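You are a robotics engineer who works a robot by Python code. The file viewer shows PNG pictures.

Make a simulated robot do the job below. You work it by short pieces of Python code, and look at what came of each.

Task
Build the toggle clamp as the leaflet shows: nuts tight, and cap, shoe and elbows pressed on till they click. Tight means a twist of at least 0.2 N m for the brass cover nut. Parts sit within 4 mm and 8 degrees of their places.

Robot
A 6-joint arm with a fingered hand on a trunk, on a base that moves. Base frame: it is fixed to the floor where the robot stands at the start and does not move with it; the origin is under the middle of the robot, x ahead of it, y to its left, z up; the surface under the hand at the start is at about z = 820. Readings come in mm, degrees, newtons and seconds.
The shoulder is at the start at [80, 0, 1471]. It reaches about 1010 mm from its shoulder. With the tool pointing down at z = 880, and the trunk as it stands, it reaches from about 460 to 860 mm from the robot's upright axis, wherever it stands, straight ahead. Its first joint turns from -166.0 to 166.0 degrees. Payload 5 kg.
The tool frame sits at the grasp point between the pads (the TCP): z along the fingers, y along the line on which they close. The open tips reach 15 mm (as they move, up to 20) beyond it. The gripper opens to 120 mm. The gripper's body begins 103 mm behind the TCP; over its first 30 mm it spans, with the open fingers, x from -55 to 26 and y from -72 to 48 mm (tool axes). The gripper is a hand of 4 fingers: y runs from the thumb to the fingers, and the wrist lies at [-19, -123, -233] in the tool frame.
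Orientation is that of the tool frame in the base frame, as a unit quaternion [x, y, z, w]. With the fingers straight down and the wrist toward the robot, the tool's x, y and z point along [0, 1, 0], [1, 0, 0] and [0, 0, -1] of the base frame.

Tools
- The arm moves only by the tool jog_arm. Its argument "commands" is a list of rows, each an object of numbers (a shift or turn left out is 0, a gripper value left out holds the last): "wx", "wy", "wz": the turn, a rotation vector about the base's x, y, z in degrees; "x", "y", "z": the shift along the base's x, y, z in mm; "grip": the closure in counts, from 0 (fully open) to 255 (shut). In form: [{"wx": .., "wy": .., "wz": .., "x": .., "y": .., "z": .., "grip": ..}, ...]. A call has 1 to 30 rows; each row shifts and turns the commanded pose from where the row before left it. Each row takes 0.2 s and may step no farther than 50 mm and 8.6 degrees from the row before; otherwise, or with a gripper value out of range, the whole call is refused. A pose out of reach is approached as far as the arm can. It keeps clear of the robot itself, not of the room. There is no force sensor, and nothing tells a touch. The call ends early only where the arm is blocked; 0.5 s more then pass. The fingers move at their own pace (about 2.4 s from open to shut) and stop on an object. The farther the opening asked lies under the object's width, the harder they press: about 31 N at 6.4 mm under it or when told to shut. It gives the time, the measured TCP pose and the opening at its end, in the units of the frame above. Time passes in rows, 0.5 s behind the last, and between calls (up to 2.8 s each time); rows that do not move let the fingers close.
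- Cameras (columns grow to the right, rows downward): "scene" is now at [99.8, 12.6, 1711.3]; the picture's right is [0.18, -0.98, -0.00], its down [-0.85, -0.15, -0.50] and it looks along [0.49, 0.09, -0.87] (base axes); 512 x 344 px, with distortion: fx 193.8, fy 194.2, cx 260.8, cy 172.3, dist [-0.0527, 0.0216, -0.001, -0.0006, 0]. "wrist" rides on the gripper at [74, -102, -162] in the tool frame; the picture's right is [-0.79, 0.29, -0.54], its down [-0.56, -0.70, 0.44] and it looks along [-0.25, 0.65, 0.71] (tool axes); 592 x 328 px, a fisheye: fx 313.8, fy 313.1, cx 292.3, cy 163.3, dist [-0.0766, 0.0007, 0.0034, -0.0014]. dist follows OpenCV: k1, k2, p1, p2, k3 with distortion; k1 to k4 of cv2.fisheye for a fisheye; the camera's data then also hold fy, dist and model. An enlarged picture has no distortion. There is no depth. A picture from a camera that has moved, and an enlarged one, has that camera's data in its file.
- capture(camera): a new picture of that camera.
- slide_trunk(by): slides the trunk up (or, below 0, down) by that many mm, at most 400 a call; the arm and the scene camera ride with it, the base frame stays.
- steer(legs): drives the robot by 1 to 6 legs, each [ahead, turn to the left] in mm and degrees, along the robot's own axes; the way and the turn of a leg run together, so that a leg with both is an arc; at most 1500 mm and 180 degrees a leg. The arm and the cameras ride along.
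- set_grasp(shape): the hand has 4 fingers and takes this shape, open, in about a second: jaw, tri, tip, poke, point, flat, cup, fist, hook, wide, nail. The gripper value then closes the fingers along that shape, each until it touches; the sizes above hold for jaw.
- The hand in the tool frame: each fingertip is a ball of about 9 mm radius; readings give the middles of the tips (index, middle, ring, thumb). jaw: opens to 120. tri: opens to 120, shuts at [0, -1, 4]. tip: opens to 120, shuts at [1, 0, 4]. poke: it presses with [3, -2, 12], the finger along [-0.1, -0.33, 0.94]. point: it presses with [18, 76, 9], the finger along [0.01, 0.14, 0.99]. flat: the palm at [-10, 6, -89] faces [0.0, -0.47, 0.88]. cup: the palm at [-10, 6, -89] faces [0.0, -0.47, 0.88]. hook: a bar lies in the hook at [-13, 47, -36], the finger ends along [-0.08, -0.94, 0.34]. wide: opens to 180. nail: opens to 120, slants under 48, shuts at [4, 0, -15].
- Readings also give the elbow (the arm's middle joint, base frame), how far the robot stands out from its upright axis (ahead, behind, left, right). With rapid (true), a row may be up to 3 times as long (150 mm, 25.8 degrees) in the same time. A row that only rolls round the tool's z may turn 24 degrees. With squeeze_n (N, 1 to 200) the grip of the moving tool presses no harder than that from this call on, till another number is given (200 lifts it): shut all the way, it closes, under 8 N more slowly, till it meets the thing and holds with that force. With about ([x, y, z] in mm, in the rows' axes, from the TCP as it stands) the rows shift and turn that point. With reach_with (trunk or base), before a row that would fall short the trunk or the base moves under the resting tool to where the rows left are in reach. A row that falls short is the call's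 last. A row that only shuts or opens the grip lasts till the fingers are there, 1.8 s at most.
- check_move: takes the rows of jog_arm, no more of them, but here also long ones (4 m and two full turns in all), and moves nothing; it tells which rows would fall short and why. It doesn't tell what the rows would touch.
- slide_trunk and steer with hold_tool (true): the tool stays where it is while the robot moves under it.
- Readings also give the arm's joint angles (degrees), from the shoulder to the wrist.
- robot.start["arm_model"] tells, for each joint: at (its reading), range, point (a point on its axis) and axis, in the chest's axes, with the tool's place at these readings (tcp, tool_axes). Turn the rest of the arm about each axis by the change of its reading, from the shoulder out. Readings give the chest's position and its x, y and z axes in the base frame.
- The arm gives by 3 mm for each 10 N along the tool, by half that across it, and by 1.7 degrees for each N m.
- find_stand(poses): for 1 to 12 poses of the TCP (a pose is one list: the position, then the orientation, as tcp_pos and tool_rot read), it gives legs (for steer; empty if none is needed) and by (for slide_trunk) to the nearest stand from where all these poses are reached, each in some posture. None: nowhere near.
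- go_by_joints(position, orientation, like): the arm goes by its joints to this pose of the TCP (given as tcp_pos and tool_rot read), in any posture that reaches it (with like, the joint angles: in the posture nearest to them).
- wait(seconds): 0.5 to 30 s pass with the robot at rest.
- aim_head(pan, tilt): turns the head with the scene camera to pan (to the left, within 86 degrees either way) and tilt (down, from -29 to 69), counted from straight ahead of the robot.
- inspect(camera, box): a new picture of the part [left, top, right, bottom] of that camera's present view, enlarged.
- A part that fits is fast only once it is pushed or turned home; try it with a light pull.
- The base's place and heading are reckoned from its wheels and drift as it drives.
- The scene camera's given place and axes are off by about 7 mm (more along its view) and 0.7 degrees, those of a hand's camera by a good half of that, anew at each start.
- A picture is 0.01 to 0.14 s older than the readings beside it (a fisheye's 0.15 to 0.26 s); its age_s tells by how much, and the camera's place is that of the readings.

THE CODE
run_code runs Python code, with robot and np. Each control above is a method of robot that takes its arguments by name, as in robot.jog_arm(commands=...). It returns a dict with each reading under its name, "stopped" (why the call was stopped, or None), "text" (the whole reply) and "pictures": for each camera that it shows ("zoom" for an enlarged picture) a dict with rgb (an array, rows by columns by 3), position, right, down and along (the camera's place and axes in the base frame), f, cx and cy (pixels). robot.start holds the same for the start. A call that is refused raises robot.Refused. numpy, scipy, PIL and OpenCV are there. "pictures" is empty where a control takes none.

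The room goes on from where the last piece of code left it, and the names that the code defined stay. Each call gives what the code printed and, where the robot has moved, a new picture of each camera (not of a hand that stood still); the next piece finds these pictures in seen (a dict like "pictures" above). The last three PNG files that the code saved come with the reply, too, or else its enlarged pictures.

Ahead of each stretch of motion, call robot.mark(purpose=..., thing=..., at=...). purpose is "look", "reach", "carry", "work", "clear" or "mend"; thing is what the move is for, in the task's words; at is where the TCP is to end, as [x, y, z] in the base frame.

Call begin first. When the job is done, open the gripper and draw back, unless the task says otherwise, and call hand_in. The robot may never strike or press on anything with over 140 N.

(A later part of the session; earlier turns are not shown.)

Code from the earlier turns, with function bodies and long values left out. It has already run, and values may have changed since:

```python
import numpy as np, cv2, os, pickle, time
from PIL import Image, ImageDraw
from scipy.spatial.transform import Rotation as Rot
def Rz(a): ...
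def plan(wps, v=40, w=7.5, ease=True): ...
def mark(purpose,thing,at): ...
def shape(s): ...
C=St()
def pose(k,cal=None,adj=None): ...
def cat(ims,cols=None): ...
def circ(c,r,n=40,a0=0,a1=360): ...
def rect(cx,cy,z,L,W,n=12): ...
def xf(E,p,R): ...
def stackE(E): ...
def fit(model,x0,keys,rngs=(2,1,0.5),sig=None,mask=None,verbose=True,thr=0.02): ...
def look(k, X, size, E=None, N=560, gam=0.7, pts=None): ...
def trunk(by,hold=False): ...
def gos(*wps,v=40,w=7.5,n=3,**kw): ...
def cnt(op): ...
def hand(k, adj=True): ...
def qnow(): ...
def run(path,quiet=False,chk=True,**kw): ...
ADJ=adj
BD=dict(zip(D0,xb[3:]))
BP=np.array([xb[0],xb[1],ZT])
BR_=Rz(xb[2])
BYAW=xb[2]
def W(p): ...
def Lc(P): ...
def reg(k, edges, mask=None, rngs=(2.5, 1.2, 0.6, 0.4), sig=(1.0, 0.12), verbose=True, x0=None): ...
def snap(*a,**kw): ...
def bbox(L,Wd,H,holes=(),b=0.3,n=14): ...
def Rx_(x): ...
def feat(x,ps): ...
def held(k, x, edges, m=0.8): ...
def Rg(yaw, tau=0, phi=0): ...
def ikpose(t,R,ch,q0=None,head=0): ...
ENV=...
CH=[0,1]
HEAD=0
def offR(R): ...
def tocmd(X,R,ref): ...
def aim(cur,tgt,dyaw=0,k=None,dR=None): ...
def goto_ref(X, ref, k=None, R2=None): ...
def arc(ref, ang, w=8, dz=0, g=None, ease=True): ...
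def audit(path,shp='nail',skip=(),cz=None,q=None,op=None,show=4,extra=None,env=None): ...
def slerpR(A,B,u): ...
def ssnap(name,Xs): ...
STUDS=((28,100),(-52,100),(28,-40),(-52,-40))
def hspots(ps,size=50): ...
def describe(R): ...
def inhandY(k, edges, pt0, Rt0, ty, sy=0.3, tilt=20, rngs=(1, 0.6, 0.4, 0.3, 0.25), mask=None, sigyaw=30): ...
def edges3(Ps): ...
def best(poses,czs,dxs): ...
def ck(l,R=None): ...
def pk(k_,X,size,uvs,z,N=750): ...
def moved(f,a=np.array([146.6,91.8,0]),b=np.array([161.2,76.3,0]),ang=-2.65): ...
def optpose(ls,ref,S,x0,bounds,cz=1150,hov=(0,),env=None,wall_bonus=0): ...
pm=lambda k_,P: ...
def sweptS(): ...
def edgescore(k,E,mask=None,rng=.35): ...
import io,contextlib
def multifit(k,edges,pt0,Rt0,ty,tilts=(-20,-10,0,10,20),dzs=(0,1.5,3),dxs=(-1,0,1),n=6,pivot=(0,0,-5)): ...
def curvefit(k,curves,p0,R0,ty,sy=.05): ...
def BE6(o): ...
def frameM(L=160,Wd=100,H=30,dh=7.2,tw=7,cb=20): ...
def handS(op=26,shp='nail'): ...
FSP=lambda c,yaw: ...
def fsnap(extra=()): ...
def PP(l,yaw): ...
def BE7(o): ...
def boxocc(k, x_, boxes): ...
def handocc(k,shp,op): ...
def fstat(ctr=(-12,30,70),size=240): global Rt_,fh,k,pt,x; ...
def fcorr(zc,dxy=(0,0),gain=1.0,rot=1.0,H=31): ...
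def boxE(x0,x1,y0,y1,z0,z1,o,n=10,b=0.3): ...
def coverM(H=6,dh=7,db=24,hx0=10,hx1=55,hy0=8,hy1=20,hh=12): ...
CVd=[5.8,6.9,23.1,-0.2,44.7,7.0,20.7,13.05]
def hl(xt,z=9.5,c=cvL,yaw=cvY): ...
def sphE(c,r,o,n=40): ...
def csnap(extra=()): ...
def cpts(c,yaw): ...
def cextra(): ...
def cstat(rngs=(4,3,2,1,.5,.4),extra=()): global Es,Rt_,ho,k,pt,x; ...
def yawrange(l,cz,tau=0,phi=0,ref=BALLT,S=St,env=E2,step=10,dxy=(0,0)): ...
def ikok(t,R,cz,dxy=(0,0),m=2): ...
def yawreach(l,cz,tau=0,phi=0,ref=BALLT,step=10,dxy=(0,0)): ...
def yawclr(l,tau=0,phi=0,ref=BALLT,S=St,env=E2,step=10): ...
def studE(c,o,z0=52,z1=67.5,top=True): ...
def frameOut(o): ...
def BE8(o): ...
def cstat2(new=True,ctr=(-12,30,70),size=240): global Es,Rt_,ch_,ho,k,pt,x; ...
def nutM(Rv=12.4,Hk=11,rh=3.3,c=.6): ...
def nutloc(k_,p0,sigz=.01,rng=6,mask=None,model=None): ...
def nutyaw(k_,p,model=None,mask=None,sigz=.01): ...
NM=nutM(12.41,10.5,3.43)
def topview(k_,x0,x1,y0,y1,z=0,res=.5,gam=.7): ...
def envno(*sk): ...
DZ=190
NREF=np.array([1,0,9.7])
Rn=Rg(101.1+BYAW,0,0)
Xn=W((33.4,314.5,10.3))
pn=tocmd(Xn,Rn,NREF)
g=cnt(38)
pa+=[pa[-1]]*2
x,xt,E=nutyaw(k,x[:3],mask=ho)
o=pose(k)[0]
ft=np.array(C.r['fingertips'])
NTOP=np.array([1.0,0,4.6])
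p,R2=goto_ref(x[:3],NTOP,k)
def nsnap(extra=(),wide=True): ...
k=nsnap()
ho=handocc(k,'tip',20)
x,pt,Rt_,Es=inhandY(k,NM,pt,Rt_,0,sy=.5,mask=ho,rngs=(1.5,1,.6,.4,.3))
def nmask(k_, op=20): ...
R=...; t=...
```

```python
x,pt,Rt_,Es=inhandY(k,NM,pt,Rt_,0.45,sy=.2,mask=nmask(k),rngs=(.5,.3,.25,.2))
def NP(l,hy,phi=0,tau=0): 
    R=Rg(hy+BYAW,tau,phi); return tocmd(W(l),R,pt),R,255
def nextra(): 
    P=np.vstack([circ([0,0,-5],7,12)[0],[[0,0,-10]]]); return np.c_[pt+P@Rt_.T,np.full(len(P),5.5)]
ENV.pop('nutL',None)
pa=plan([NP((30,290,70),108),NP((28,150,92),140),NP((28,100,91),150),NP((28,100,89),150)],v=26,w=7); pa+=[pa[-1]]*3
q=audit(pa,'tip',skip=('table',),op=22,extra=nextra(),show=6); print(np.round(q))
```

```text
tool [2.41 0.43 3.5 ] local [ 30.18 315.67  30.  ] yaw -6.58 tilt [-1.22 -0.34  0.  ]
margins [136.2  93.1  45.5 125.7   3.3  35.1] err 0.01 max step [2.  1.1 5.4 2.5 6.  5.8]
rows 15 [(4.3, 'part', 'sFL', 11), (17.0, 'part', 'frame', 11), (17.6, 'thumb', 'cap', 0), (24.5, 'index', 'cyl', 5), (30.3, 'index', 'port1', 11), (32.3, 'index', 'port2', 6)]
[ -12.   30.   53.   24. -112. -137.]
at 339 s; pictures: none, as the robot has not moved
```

```python
run(pa); print(C.r['fingertips'])
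k=nsnap([(W((*c,62)),45) for c in STUDS]+[(W((-12,30,56)),200),(W((-26,52,62)),80),(W((-26,121,58)),50),(W((20,90,56)),90)]); ho=handocc(k,'tip',20)
CVL=np.array([-11.3,29.95,56.4]); CVY=90.0
def coverOut(o):
    Q=Rz(CVY); oo=Q.T@(o-CVL); return xf(bbox(160,100,5.8,(),n=22)(oo)+boxE(*CVd[3:7],0,13.05,oo),CVL,Q)
NUTON={}
def BE9(o):
    E=coverOut(o)+[circ([-26,BD['yo'],BD['zo']],BD['rot'],16)]+xf(rect(0,0,0,18,17.8),[-51,-90,75.75],np.eye(3))+xf(rect(0,0,0,20,18),[0,-107,56.75],np.eye(3))
    for c in STUDS:
        if c not in NUTON: E+=studE(c,o,58,67.5)
    return E
x,p_,R_,Es=inhandY(k,NM,pt,Rt_,0.45,sy=.2,mask=nmask(k),rngs=(1,.5,.3,.25,.2)); hd=held(k,x,NM)
E=reg(k,BE9,mask=lambda k_,P:ho(k_,P)&hd(k_,P),rngs=(3,1.5,.8,.5,.3))
x,pt,Rt_,Es=inhandY(k,NM,p_,R_,0.45,sy=.2,mask=nmask(k),rngs=(.3,.25,.2)); print(feat(x,[[0,0,-15.5]]),hand(k)[0]-C.p)
P,T=stackE(E); m=ho(k,P)&hd(k,P)
Image.fromarray(look(k,W((0,60,66)),200,[(P[m],T[m])]+Es,N=1200)).save('a.png'); Image.fromarray(look(k,W((28,100,72)),60,[(P[m],T[m])]+Es,N=800)).save('b.png')
```

```text
t 342.5 tcp [516.8, 162.2, 906.8] yaw 153.3 dev [-2.6 -0.7 -1.5] [-0.06  0.1   0.53] open 19.3 elb [313.2, 54.8, 1217.2] q [ -13   30   54   24 -112 -137] stop None
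[[0.3, 18.1, 4.0], [-11.3, -3.5, -68.0], [-33.0, -5.2, -77.9], [-0.5, -18.4, 2.8]]
view w118
  tool [2.31 0.5  3.86] local [26.69 99.93 86.51] yaw 42.41 tilt [-0.03 -1.35  0.  ]
x [ 0.7   0.87  0.76  0.02 -0.01 -0.44] sd [0.2  0.19 0.13 0.04 0.06 0.03]
  w118 486/556 med 0.08
  tool [2.31 0.5  3.86] local [ 28.36 101.22  87.3 ] yaw 41.96 tilt [-0.02 -1.36  0.  ]
[[ 28.72 101.21  71.8 ]] [-1.95  1.52 -0.76]
at 343 s; pictures: scene, wrist, a.png, b.png
```

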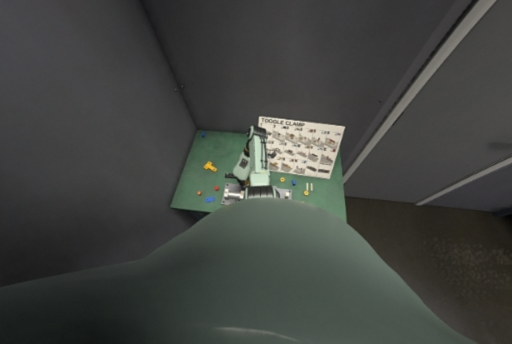

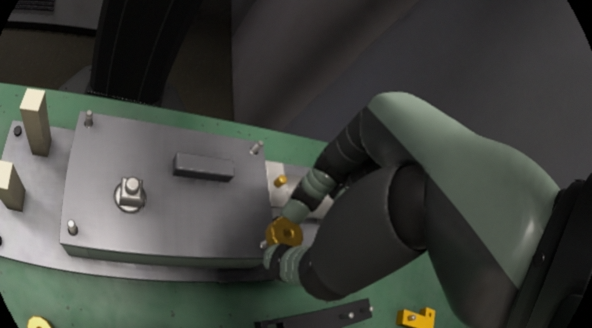

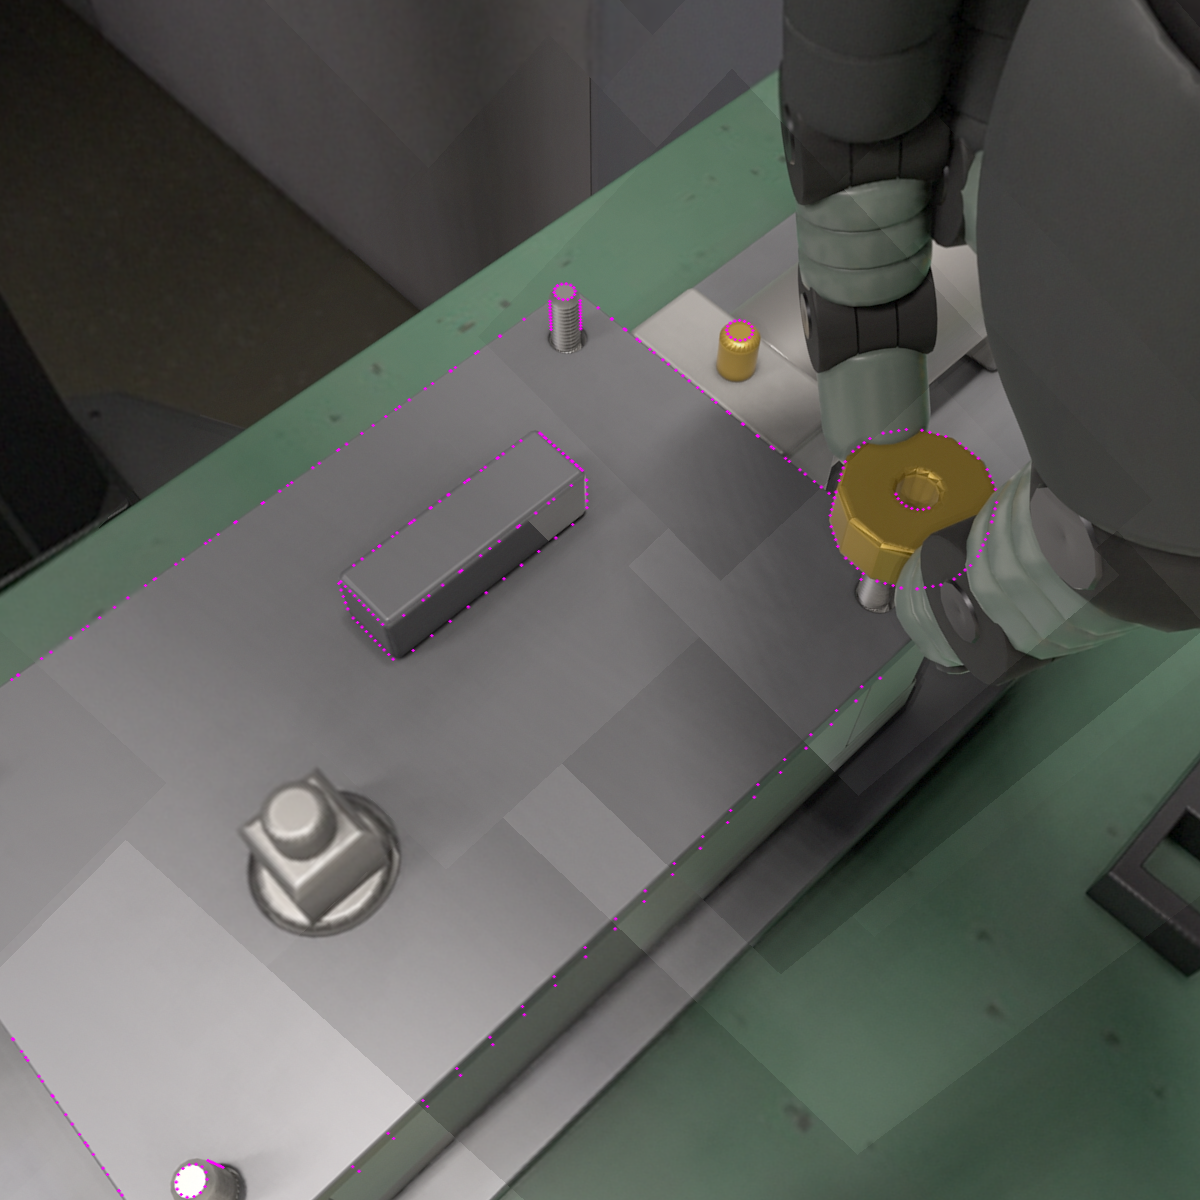

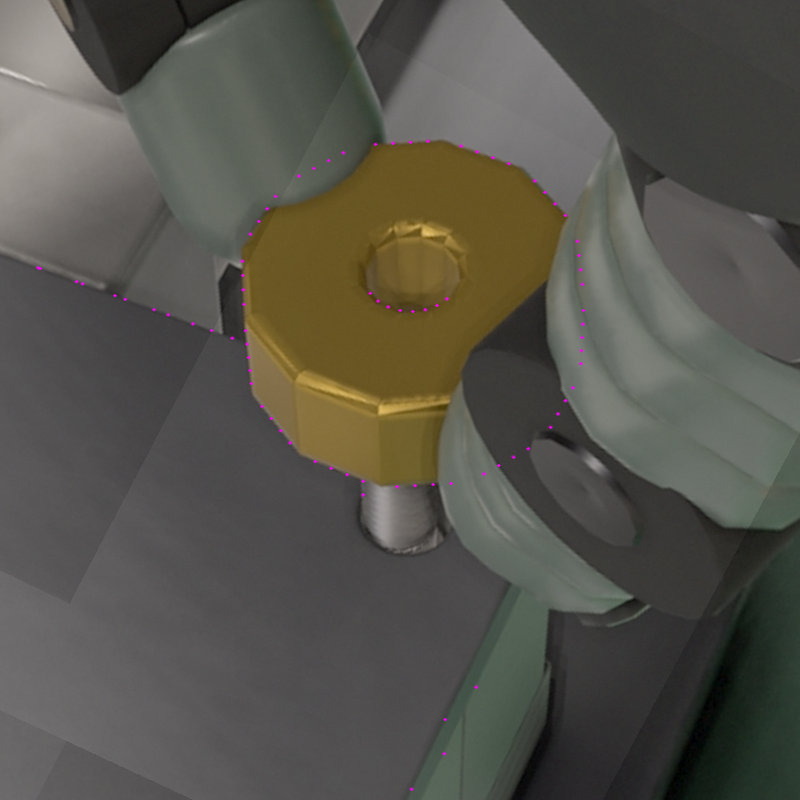

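```python
def nstat(st,new=True,ty=0.45,sy=.2,onstud=False,size=170,quiet=False):
    global k,x,pt,Rt_,ho,Es
    pt0,Rt0=pt.copy(),Rt_.copy()
    if new: k=nsnap([(W((*c,62)),45) for c in STUDS]+[(W((-12,30,56)),200),(W((-26,52,62)),80),(W((-26,121,58)),50),(W((*st,56)),100),(W((-51,-90,75)),45),(W((0,-107,56)),45)])
    ADJ.pop(k,None); ho=handocc(k,'tip',20)
    with contextlib.redirect_stdout(io.StringIO()): x,p_,R_,Es=inhandY(k,NM,pt,Rt_,ty,sy=sy,mask=nmask(k),rngs=(2,1,.5,.3,.25,.2))
    hd=held(k,x,NM); E=reg(k,BE9,mask=lambda k_,P:ho(k_,P)&hd(k_,P),rngs=(3,1.5,.8,.5,.3),verbose=not quiet)
    x,pt,Rt_,Es=inhandY(k,NM,p_,R_,ty,sy=sy,mask=nmask(k),rngs=(.3,.25,.2))
    print('bottom',feat(x,[[0,0,-15.5]])[0],'change',pt-pt0,np.degrees(Rot.from_matrix(Rt_@Rt0.T).as_rotvec()),'map-cmd',hand(k)[0]-C.p,describe(hand(k)[1]),np.array(C.r['fingertips'])[[0,3]].tolist())
    P,T=stackE(E); m=ho(k,P)&hd(k,P)
    cat([look(k,W((*st,62)),size,[(P[m],T[m])]+Es,N=800),look(k,x[:3]-[0,0,7],55,Es,N=800)]).save('a.png')
cur=feat(x,[[0,0,-15.5]])[0]
p,R2=aim(cur,[28,100,71.0])
pa=[(p,R2,255)]*2+[(p-[0,0,d],R2,255) for d in (1.3,2.6,3.9,5.2)]; pa+=[pa[-1]]*3
run(pa); nstat(STUDS[0])
```

```text
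t 344.4 tcp [516.3, 160.3, 901.7] yaw 153.3 dev [-2.4 -1.3 -0.6] [-0.06  0.1   0.53] open 19.3 elb [310.1, 53.7, 1217.8] q [ -12   30   53   24 -111 -138] stop None
view w119
x [ 0.76  1.19  0.8   0.1   0.01 -0.17] sd [0.19 0.17 0.12 0.04 0.06 0.02]
  w119 480/556 med 0.08
  tool [2.28 0.5  3.86] local [ 27.39 100.04  81.51] yaw 42.12 tilt [-0.16 -1.28  0.  ]
bottom [ 27.74 100.    66.02] change [-0.02  0.01  0.  ] [0.04 0.22 0.09] map-cmd [-2.2   1.52 -0.54] yaw 150.3 tau -0.0 phi 0.1 [[0.3, 18.1, 4.0], [-0.5, -18.4, 2.8]]
at 344 s; pictures: scene, wrist, a.png
```

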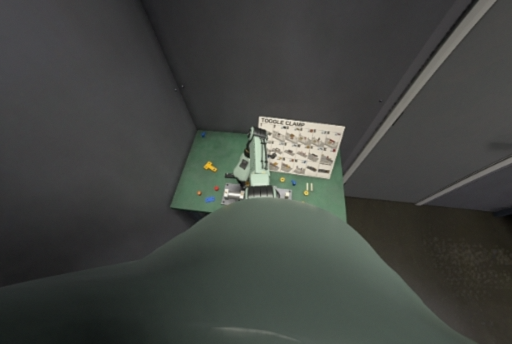

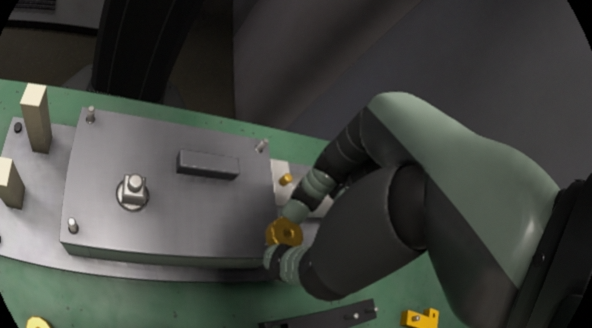

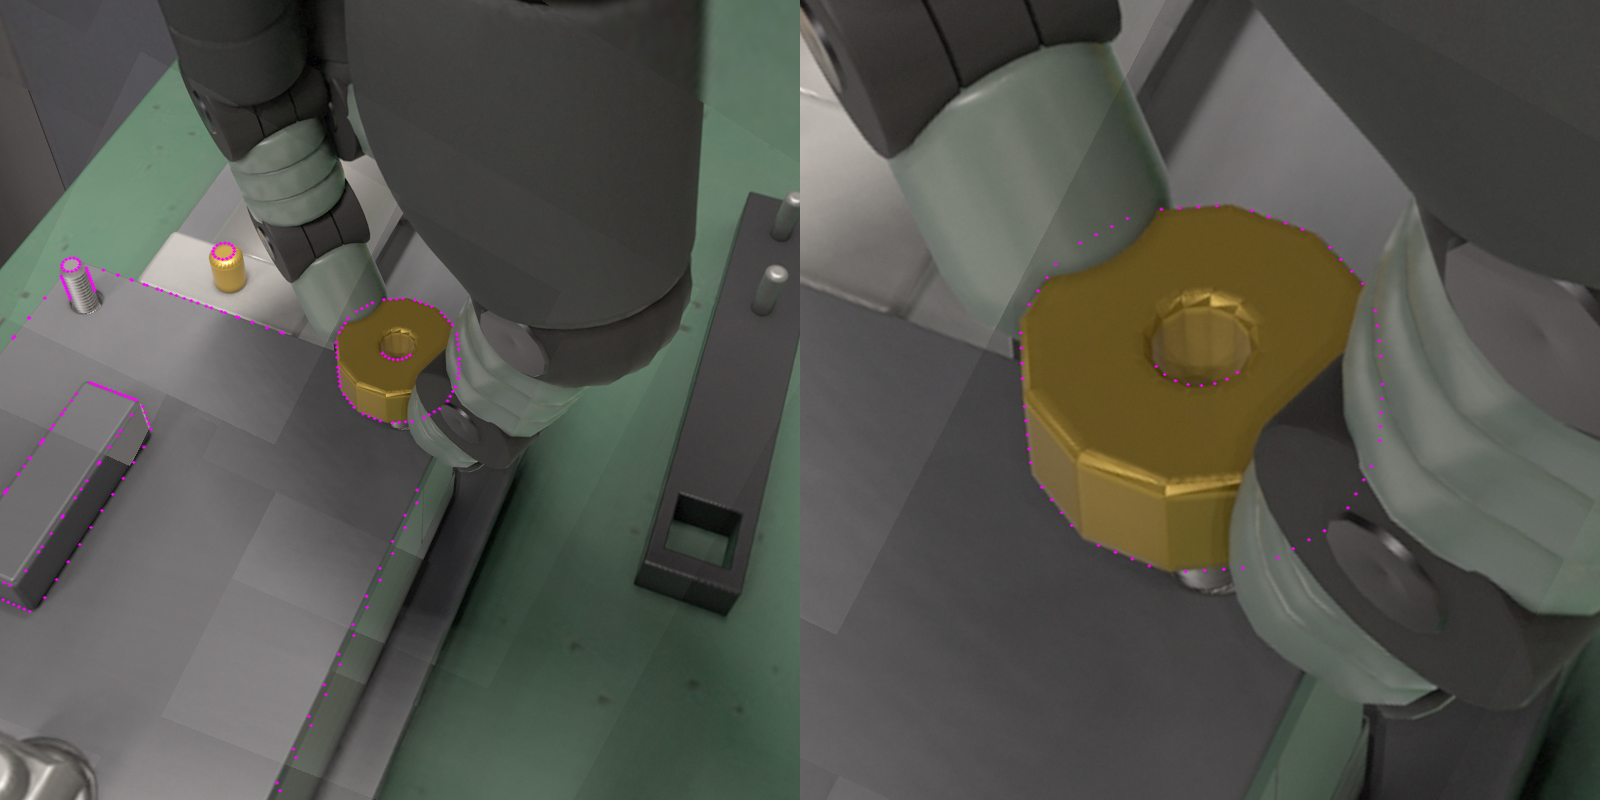

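```python
p=C.p+[.2,0,0]; pa=[(p-[0,0,d],C.R,255) for d in (1.3,2.6,4)]; pa+=[pa[-1]]*3
run(pa); nstat(STUDS[0])
```

```text
t 345.7 tcp [515.3, 160.9, 898.5] yaw 153.3 dev [-3.6 -0.7  0.2] [-0.06  0.1   0.53] open 18.7 elb [310.9, 50.8, 1216.6] q [ -12   30   52   24 -110 -138] stop None
view w120
x [ 0.85  0.53 -0.48  0.07 -0.06 -0.18] sd [0.19 0.16 0.12 0.04 0.06 0.02]
  w120 479/556 med 0.07
  tool [2.17 0.46 4.38] local [27.31 99.81 77.46] yaw 42.25 tilt [ 1.43 -1.54  0.  ]
bottom [ 27.72 100.2   61.97] change [-0.11 -0.05  0.52] [-0.59 -1.51 -0.15] map-cmd [-2.58  1.21 -0.07] yaw 150.3 tau -0.0 phi 0.0 [[2.1, 17.8, 5.0], [1.0, -18.0, 2.8]]
at 346 s; pictures: scene, wrist, a.png
```

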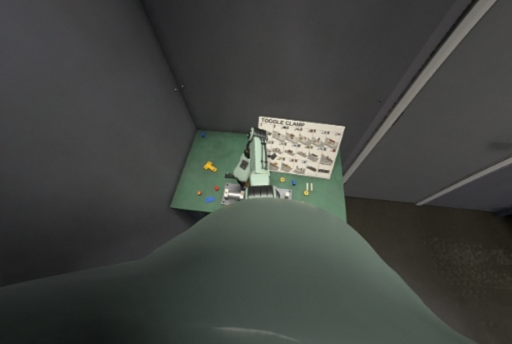

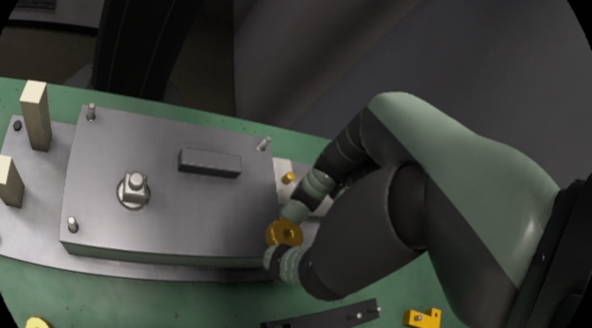

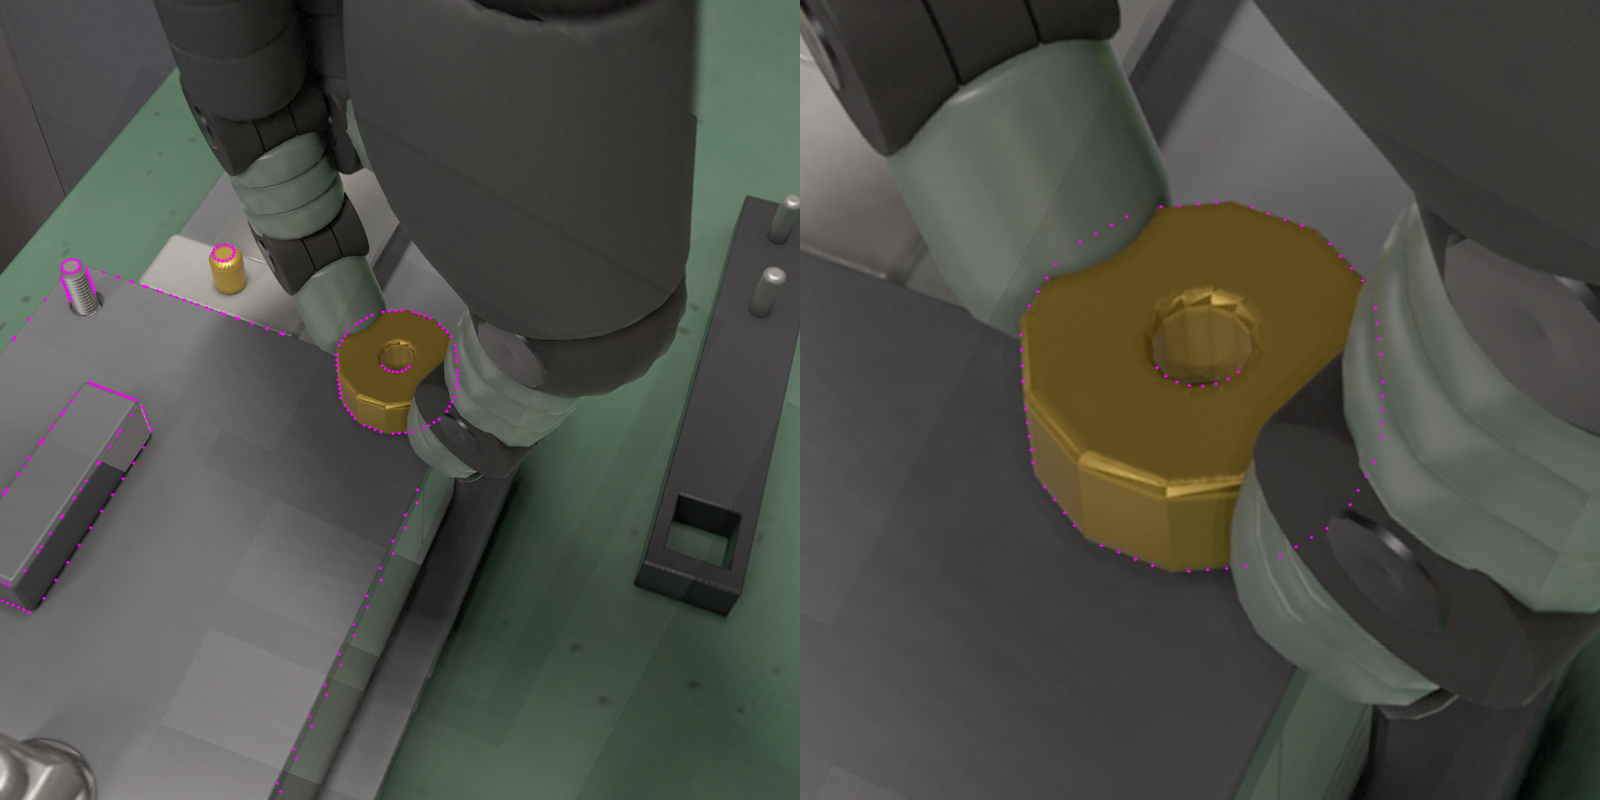

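```python
p=C.p+[.2,0,0]; pa=[(p-[0,0,d],C.R,255) for d in (1.2,2.4,3.5)]; pa+=[pa[-1]]*3
run(pa); nstat(STUDS[0])
```

```text
t 347.0 tcp [516.1, 160.4, 895.6] yaw 153.3 dev [-3.  -1.2  0.8] [-0.02  0.26  0.53] open 18.6 elb [312.3, 53.5, 1217.0] q [ -12   30   51   24 -110 -138] stop None
view w121
x [ 0.52  1.2   0.4   0.13 -0.   -0.17] sd [0.18 0.16 0.12 0.04 0.06 0.02]
  w121 480/556 med 0.08
  tool [2.56 0.51 3.81] local [27.97 99.68 75.91] yaw 41.53 tilt [ 0.57 -0.31  0.  ]
bottom [28.05 99.83 60.41] change [ 0.39  0.05 -0.57] [-0.53  1.36  0.74] map-cmd [-1.88  1.44  1.31] yaw 150.4 tau -0.0 phi 0.2 [[2.1, 17.8, 5.0], [1.0, -18.0, 2.8]]
at 347 s; pictures: scene, wrist, a.png
```

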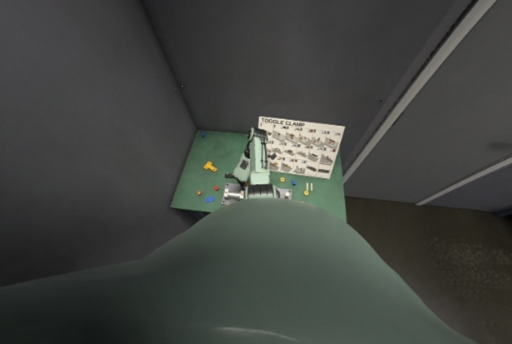

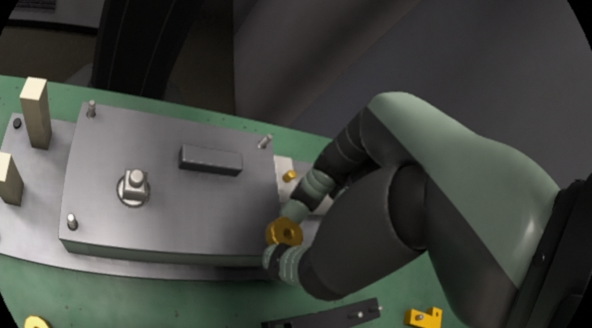

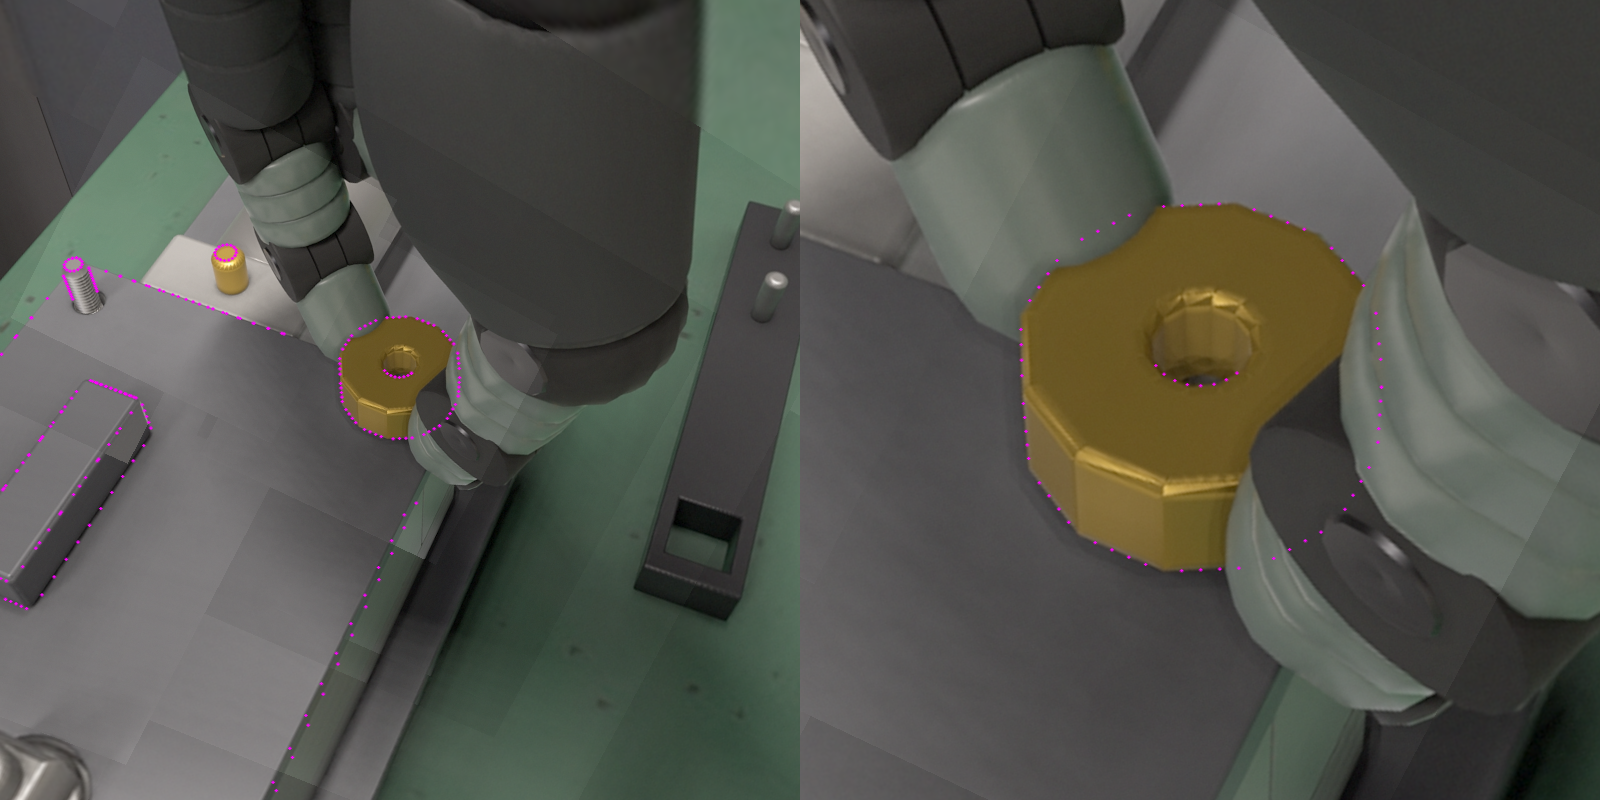

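```python
mark('work','brass cover nut',C.r['tcp_pos'])
print(offR(C.R))
NAX=pt+Rt_@[0,0,-6]
pa=arc(NAX,-90,w=8.4); pa+=[pa[-1]]*3
audit(pa,'tip',skip=('table','frame','sFL'),op=22,show=3)
run(pa,squeeze_n=28); nstat(STUDS[0]); print(offR(C.R))
```

```text
[-2.26  0.4   0.59]
margins [152.4  69.   49.8 127.    6.5  37.2] err 0.01 max step [1.5 2.7 4.  3.  4.4 7.7]
rows 15 [(14.6, 'index', 'cyl', 0), (25.4, 'index', 'port1', 0), (25.5, 'thumb', 'handle', 11)]
t 350.3 tcp [515.2, 157.4, 895.6] yaw 63.2 dev [-3.9 -0.6  0.8] [0.47 0.48 0.36] open 17.9 elb [137.6, 5.3, 1146.6] q [ -5   3  91  32 -74 -61] stop None
view w122
x [ 1.08  1.15  0.35 -0.03  0.07 -0.  ] sd [0.22 0.18 0.12 0.05 0.07 0.03]
  w122 395/556 med 0.08
  tool [1.87 0.46 3.14] local [27.63 99.91 76.36] yaw -51.28 tilt [ 0.29 -0.19  0.  ]
bottom [27.68 99.99 60.86] change [-0.7  -0.05 -0.67] [-0.32  0.03  2.76] map-cmd [-2.34  1.89  1.07] yaw 60.3 tau 0.6 phi 0.2 [[0.4, 18.1, 3.7], [0.9, -16.9, 2.5]]
[-1.82  0.4   0.59]
at 350 s; pictures: scene, wrist, a.png
```

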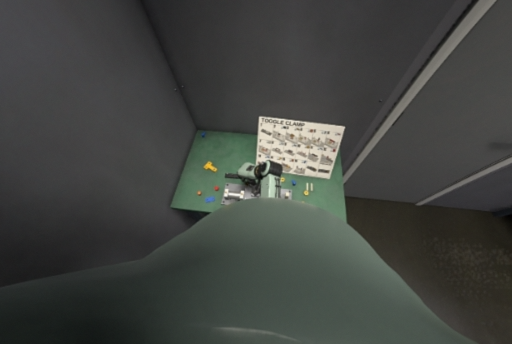

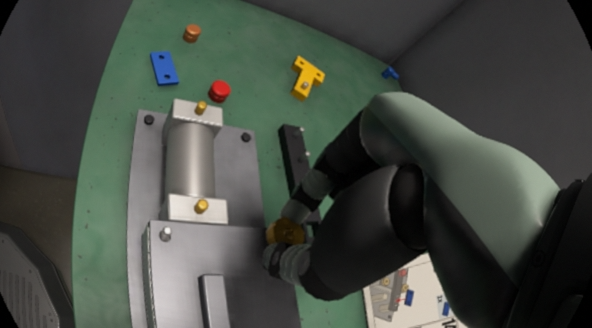

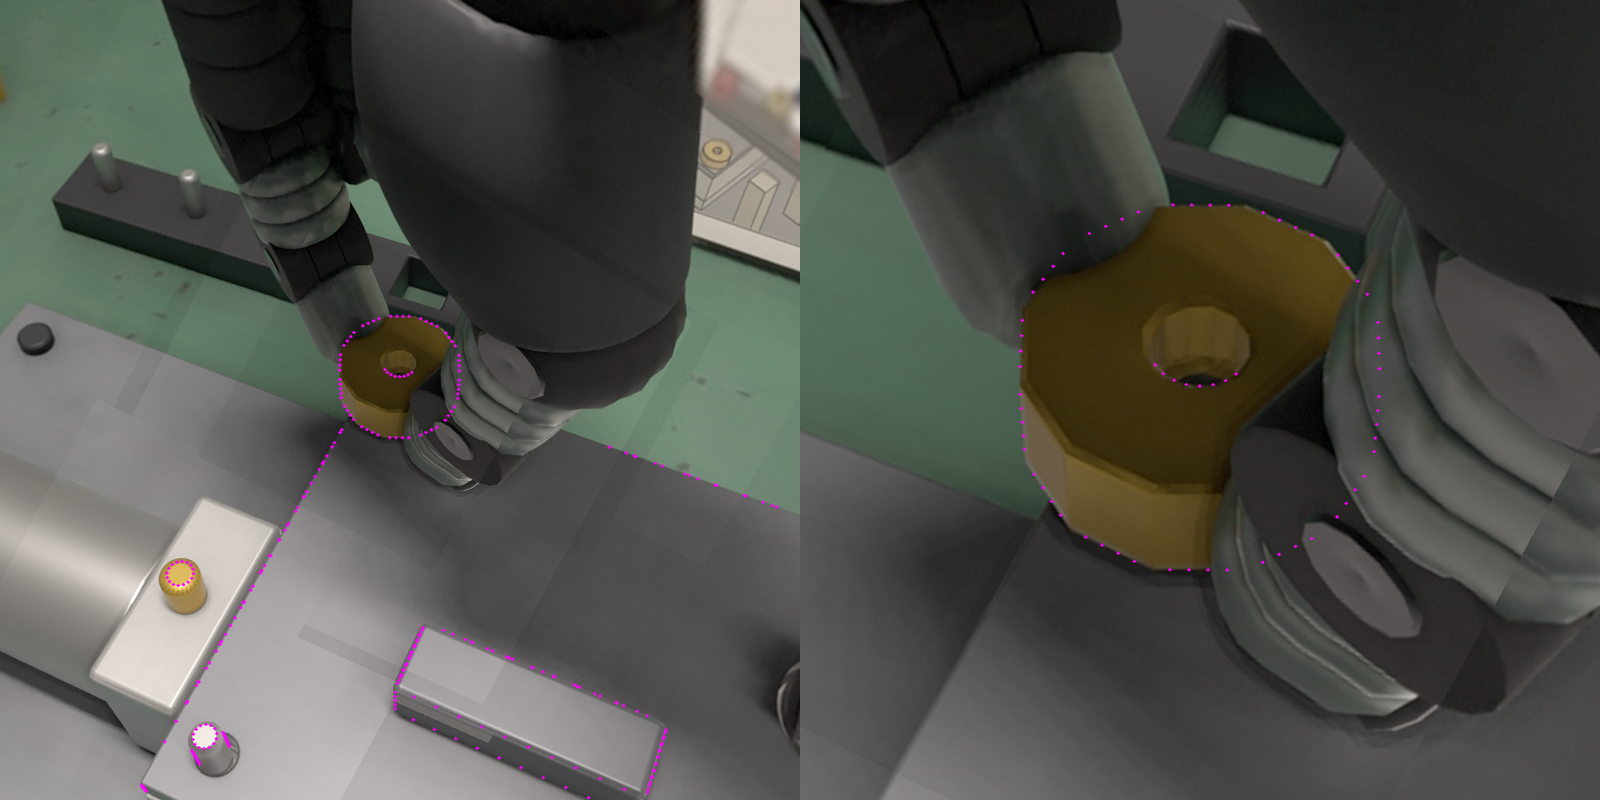

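```python
def nutz(k_,st,x0,mask=None,free=False):
    # nut on a stud: height, yaw and tilt with its bore on the stud
    def m(v,kk):
        Q=Rot.from_rotvec(np.radians([v[4],v[5],0])).as_matrix()@Rz(v[3]); p_=W((st[0]+v[0],st[1]+v[1],v[2]-10))+Q@[0,0,10]
        return xf(NM(Q.T@(pose(kk)[0]-p_)),p_,Q)
    v=fit(m,[0,0,Lc(x0[:3])[2],x0[3],0,0],[k_],rngs=(1,.5,.3,.25,.2),sig=[.12,.12,5,10,.5,.5],mask=mask or nmask(k_),thr=.01,verbose=False)
    print('  on stud: top z %.2f yaw %.1f  off'%(v[2],(v[3]-BYAW)%30),v[:2],'tilt',v[4:]); return v,m(v,k_)
for kk in ('w121','w122'):
    v,_=nutz(kk,STUDS[0],np.r_[x[:3],x[3]+(93 if kk=='w121' else 0)])
NAX=pt+Rt_@[0,0,-6]
pa=arc(NAX,-168,w=8.4,dz=-.5); pa+=[pa[-1]]*3
audit(pa,'tip',skip=('table','frame','sFL'),op=22,show=3)
run(pa); nstat(STUDS[0]); v,_=nutz(k,STUDS[0],x)
```

```text
on stud: top z 75.63 yaw 11.5  off [-0.08 -0.05] tilt [ 0.25 -0.15]
  on stud: top z 75.93 yaw 8.4  off [-0.05  0.06] tilt [-0.01 -0.24]
margins [128.3  60.5  47.3 127.    2.6  38.7] err 0.02 max step [ 3.1  2.8  4.1  8.1  5.3 13.5]
rows 24 [(12.3, 'thumb', 'cyl', 9), (18.1, 'thumb', 'handle', 4), (23.1, 'thumb', 'port1', 10)]
t 355.4 tcp [514.6, 161.0, 895.2] yaw -104.9 dev [-1.9  0.3  0.9] [-0.29 -0.42  0.26] open 17.8 elb [243.3, 102.1, 1191.0] q [ -33   22   64  -27 -113  133] stop None
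view w123
x [ 0.24  1.01 -0.32 -0.12 -0.13 -0.15] sd [0.24 0.22 0.36 0.06 0.06 0.03]
  w123 237/556 med 0.07
  tool [1.75 0.42 4.72] local [27.83 99.46 74.19] yaw 146.41 tilt [-1.   -0.51  0.  ]
bottom [27.97 99.19 58.69] change [-0.11 -0.04  1.58] [-0.36  0.66 -5.9 ] map-cmd [-2.62  0.96  0.98] yaw -107.9 tau 0.7 phi 0.3 [[2.3, 16.9, 4.2], [-0.6, -17.4, 2.9]]
  on stud: top z 74.80 yaw 22.5  off [ 0.14 -0.15] tilt [0.34 0.17]
at 355 s; pictures: scene, wrist, a.png
```

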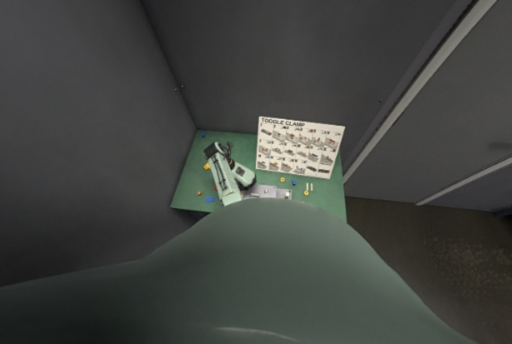

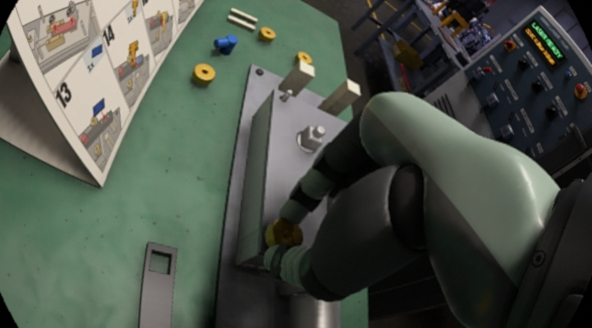

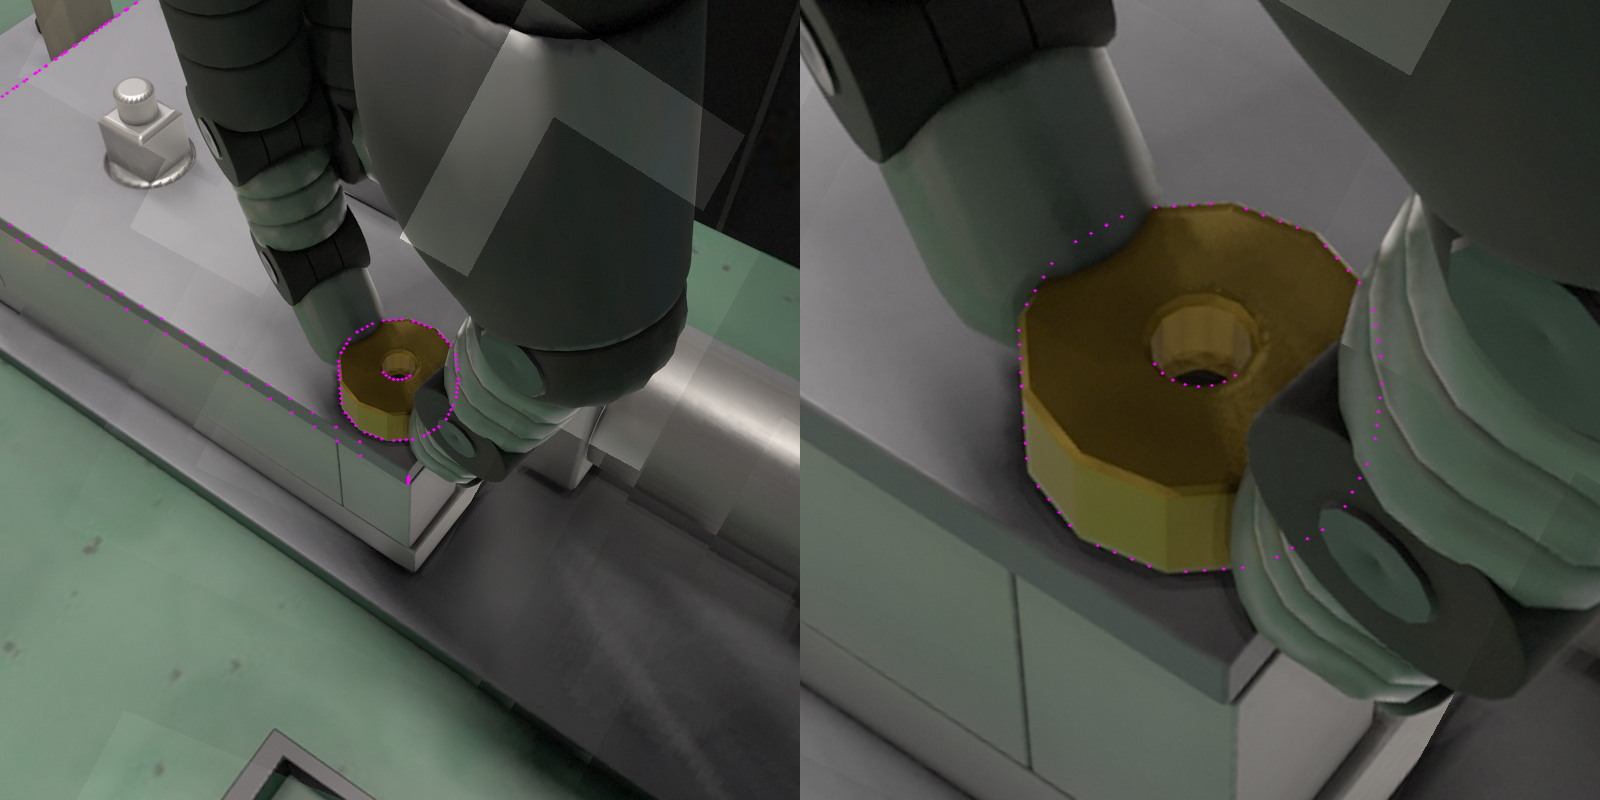

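```python
ims=[]
for kk,z in (('w121',75.63),('w122',75.93),('w123',74.8)):
    E=xf([circ([28,100,69.2],2.0,30),circ([28,100,z-.6],3.43,30)],BP,BR_)
    ims.append(look(kk,W((28,100,z-1.5)),14,E,N=520,gam=.45))
for kk,z in (('w121',75.63),('w122',75.93),('w123',74.8)): ims.append(look(kk,W((28,100,z-1.5)),14,None,N=520,gam=.45))
cat(ims,3).save('a.png')
ssnap('s123',[W((28,100,66))]); Image.fromarray(look('s123',W((28,100,66)),90,N=700)).save('b.png')
```

```text
at 355 s; pictures: a.png, b.png
```

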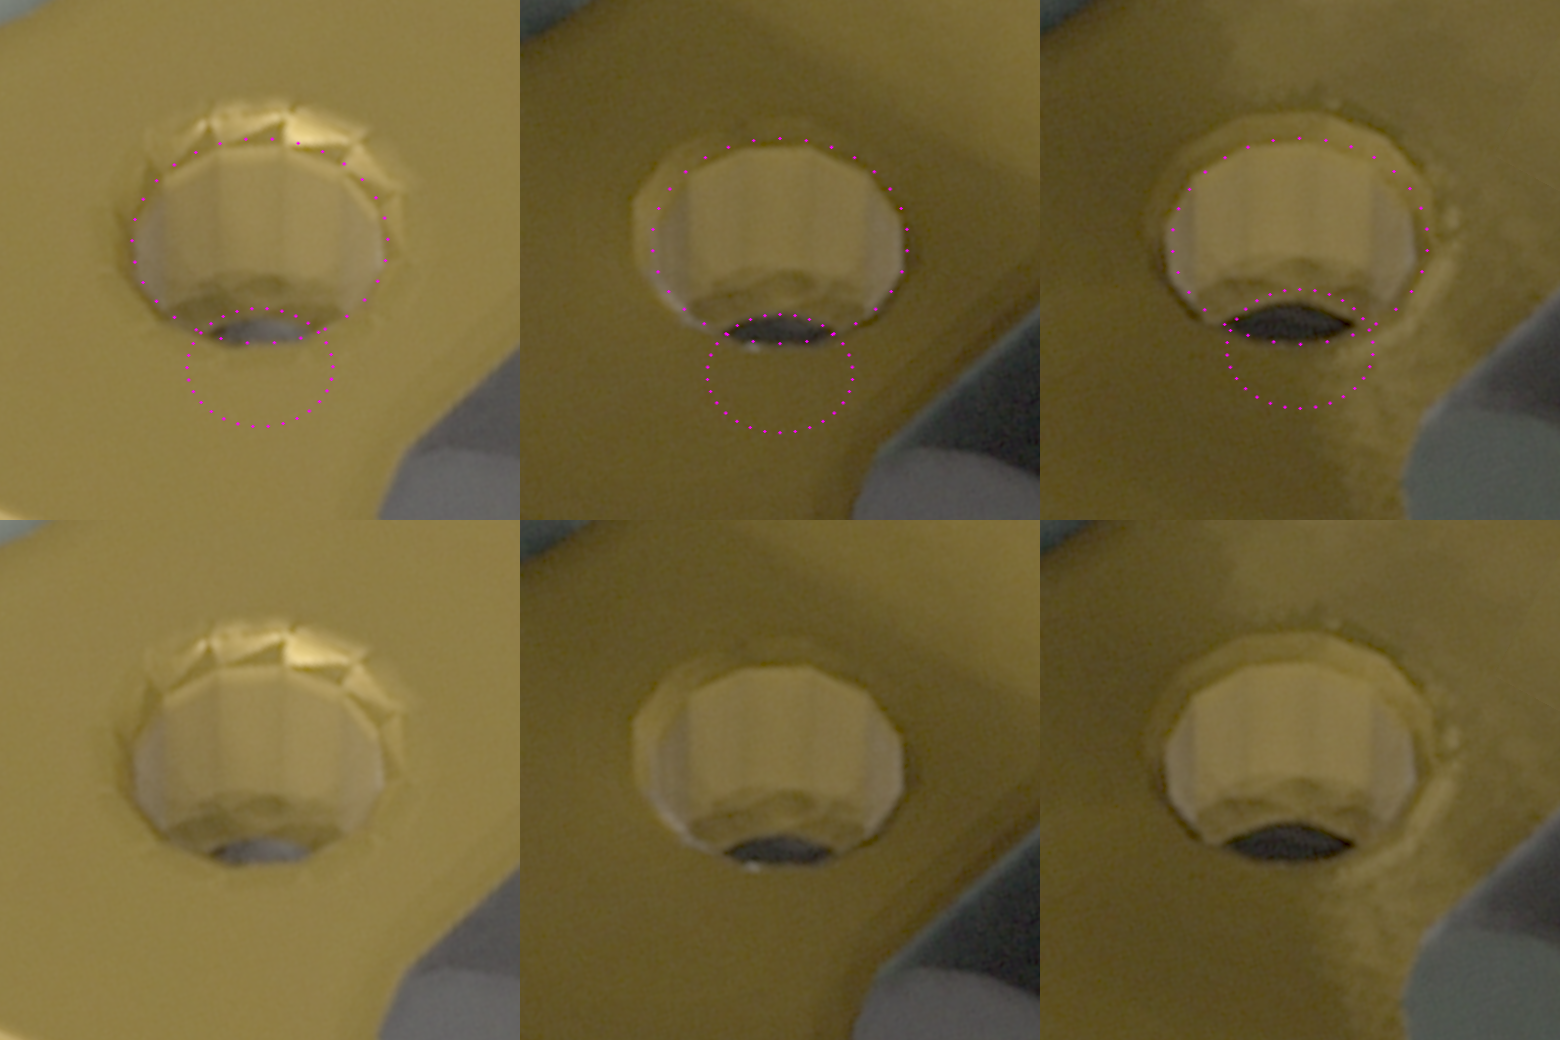

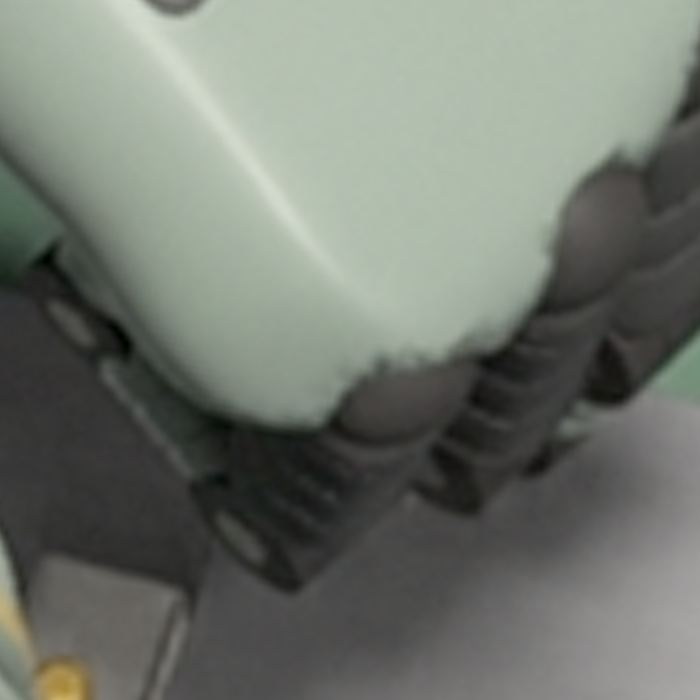

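```python
print(C.r['joint angles'],qnow())
NG=np.array([1.6,0.4,4.0])
def stroke_ok(st,ztop,y0,y1,phi=0,cz=None,dxy=(0,0)):
    cz=cz or C.r['chest position'][2]; q=None; M=[]
    for yaw in np.linspace(y0,y1,int(abs(y1-y0)/10)+2):
        R=Rg(yaw+BYAW,0,phi); p=tocmd(W((*st,ztop-5.5)),R,NG+[0,0,5.5]); q,e=ikpose(p,R,np.array([CH[0]+dxy[0],CH[1]+dxy[1],cz]),q0=q,head=HEAD); M.append(np.r_[q,e])
    M=np.array(M); return np.round(M.min(0),1),np.round(M.max(0),1)
for cz in (1550,1560):
  for phi in (0,-3,-6):
    for a,b in ((157.5,-112.5),(172.5,-127.5),(180,-120)): print(cz,phi,a,b,*stroke_ok(STUDS[0],74,a,b,phi,cz))
```

```text
[-32.7, 22.5, 0.0, 63.7, -26.6, -112.7, 133.3] [ -32.7   22.5   63.7  -26.6 -112.7  133.3]
1550 0 157.5 -112.5 [ -35.7   -5.5   47.   -36.9 -113.3 -144.6    0. ] [ -4.5  32.4  99.6  37.  -57.1 137.4   0. ]
1550 0 172.5 -127.5 [ -35.7   -5.6   42.6  -37.  -115.  -157.2    0. ] [ -4.5  34.9  99.7  37.  -57.2 151.2   0.2]
1550 0 180 -120 [ -35.6   -5.6   41.4  -37.  -114.4 -163.5    0. ] [ -4.5  35.6  99.7  37.  -57.1 144.3   0. ]
1550 -3 157.5 -112.5 [ -34.1   -3.8   52.7  -34.  -112.8 -143.5    0. ] [ -6.1  29.8  98.9  33.9 -61.1 136.5   0. ]
1550 -3 172.5 -127.5 [ -34.1   -3.9   49.4  -34.  -114.9 -156.3    0. ] [ -6.1  31.7  99.   34.  -61.2 150.4   0. ]
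1550 -3 180 -120 [ -34.1   -3.9   48.6  -34.  -114.  -162.8    0. ] [ -6.1  32.1  99.   34.  -61.1 143.4   0. ]
1550 -6 157.5 -112.5 [ -32.5   -2.1   57.6  -31.1 -112.1 -142.5    0. ] [ -7.7  27.4  98.   31.  -64.9 135.6   0. ]
1550 -6 172.5 -127.5 [ -32.5   -2.1   55.2  -31.  -114.4 -155.6    0. ] [ -7.7  28.9  98.   31.  -65.  149.7   0. ]
1550 -6 180 -120 [ -32.5   -2.1   54.6  -31.1 -113.5 -162.2    0. ] [ -7.6  29.2  98.   31.  -64.9 142.7   0. ]
1560 0 157.5 -112.5 [ -35.7   -5.4   43.8  -36.9 -111.5 -145.5    0. ] [ -4.5  33.2  97.8  37.  -55.4 138.3   0. ]
1560 0 172.5 -127.5 [ -35.7   -5.5   39.   -37.  -113.  -157.9    0. ] [ -4.5  35.9  97.9  37.  -55.5 151.9   0. ]
1560 0 180 -120 [ -35.6   -5.5   37.6  -36.9 -112.5 -164.     0. ] [ -4.5  36.7  97.9  37.  -55.4 145.1   0. ]
1560 -3 157.5 -112.5 [ -34.1   -3.8   50.   -33.9 -111.  -144.2    0. ] [ -6.1  30.3  97.2  34.  -59.4 137.3   0. ]
1560 -3 172.5 -127.5 [ -34.1   -3.8   46.5  -34.  -113.  -156.9    0. ] [ -6.1  32.3  97.2  34.  -59.5 151.    0. ]
1560 -3 180 -120 [ -34.1   -3.8   45.6  -34.  -112.2 -163.2    0. ] [ -6.1  32.8  97.2  34.  -59.4 144.1   0. ]
1560 -6 157.5 -112.5 [ -32.5   -2.1   55.2  -31.  -110.4 -143.2    0. ] [ -7.7  27.8  96.3  30.9 -63.3 136.3   0. ]
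1560 -6 172.5 -127.5 [ -32.5   -2.1   52.6  -31.  -112.6 -156.1    0. ] [ -7.7  29.4  96.3  31.  -63.3 150.3   0. ]
1560 -6 180 -120 [ -32.5   -2.1   52.   -31.  -111.6 -162.6    0. ] [ -7.6  29.7  96.3  31.  -63.2 143.3   0. ]
at 355 s; pictures: none, as the robot has not moved
```

```python
NG=np.array([1.7,0.45,4.2]); DLT=np.array([-0.3,0.9,-0.4])
def SP(st,ztop,yaw,g,phi=0):
    R=Rg(yaw+BYAW,0,phi); return tocmd(W((*st,ztop-5.5)),R,NG+[0,0,5.5])-DLT,R,g
def sweep(st,z0,z1,y0,y1,g,w,phi=0,hold=0):
    n=max(2,int(np.ceil(abs(y1-y0)/w))); wt=np.r_[0.5,np.ones(n-1),0.5] if n>3 else np.ones(n); u=np.cumsum(wt)/wt.sum()
    pa=[SP(st,z0+(z1-z0)*a,y0+(y1-y0)*a,g,phi) for a in u]; return pa+[pa[-1]]*hold
GO=cnt(37); st=STUDS[0]
pa=[(C.p,C.R,GO)]+sweep(st,75,75,-108,157.5,GO,14,hold=2)
audit(pa,'tip',skip=('table','frame','sFL'),op=37,show=3); print(pa[1][0]-C.p)
try: run(pa)
except robot.Refused as e: print('refused',e)
```

```text
margins [128.3  60.4  45.6 127.    2.5  27.5] err 0.00 max step [ 5.1  4.6  6.8 13.4  8.8 22.3]
rows 23 [(9.2, 'thumb', 'cyl', 7), (12.0, 'thumb', 'handle', 10), (16.9, 'thumb', 'port1', 7)]
[0.02 0.51 1.1 ]
t 361.3 tcp [515.7, 160.3, 896.3] yaw 160.7 dev [-3.5 -1.2  0.9] [-0.35 -0.1   0.4 ] open 37.6 elb [320.4, 59.1, 1222.5] q [ -14   32   48   21 -111 -144] stop None
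at 361 s; pictures: scene, wrist
```

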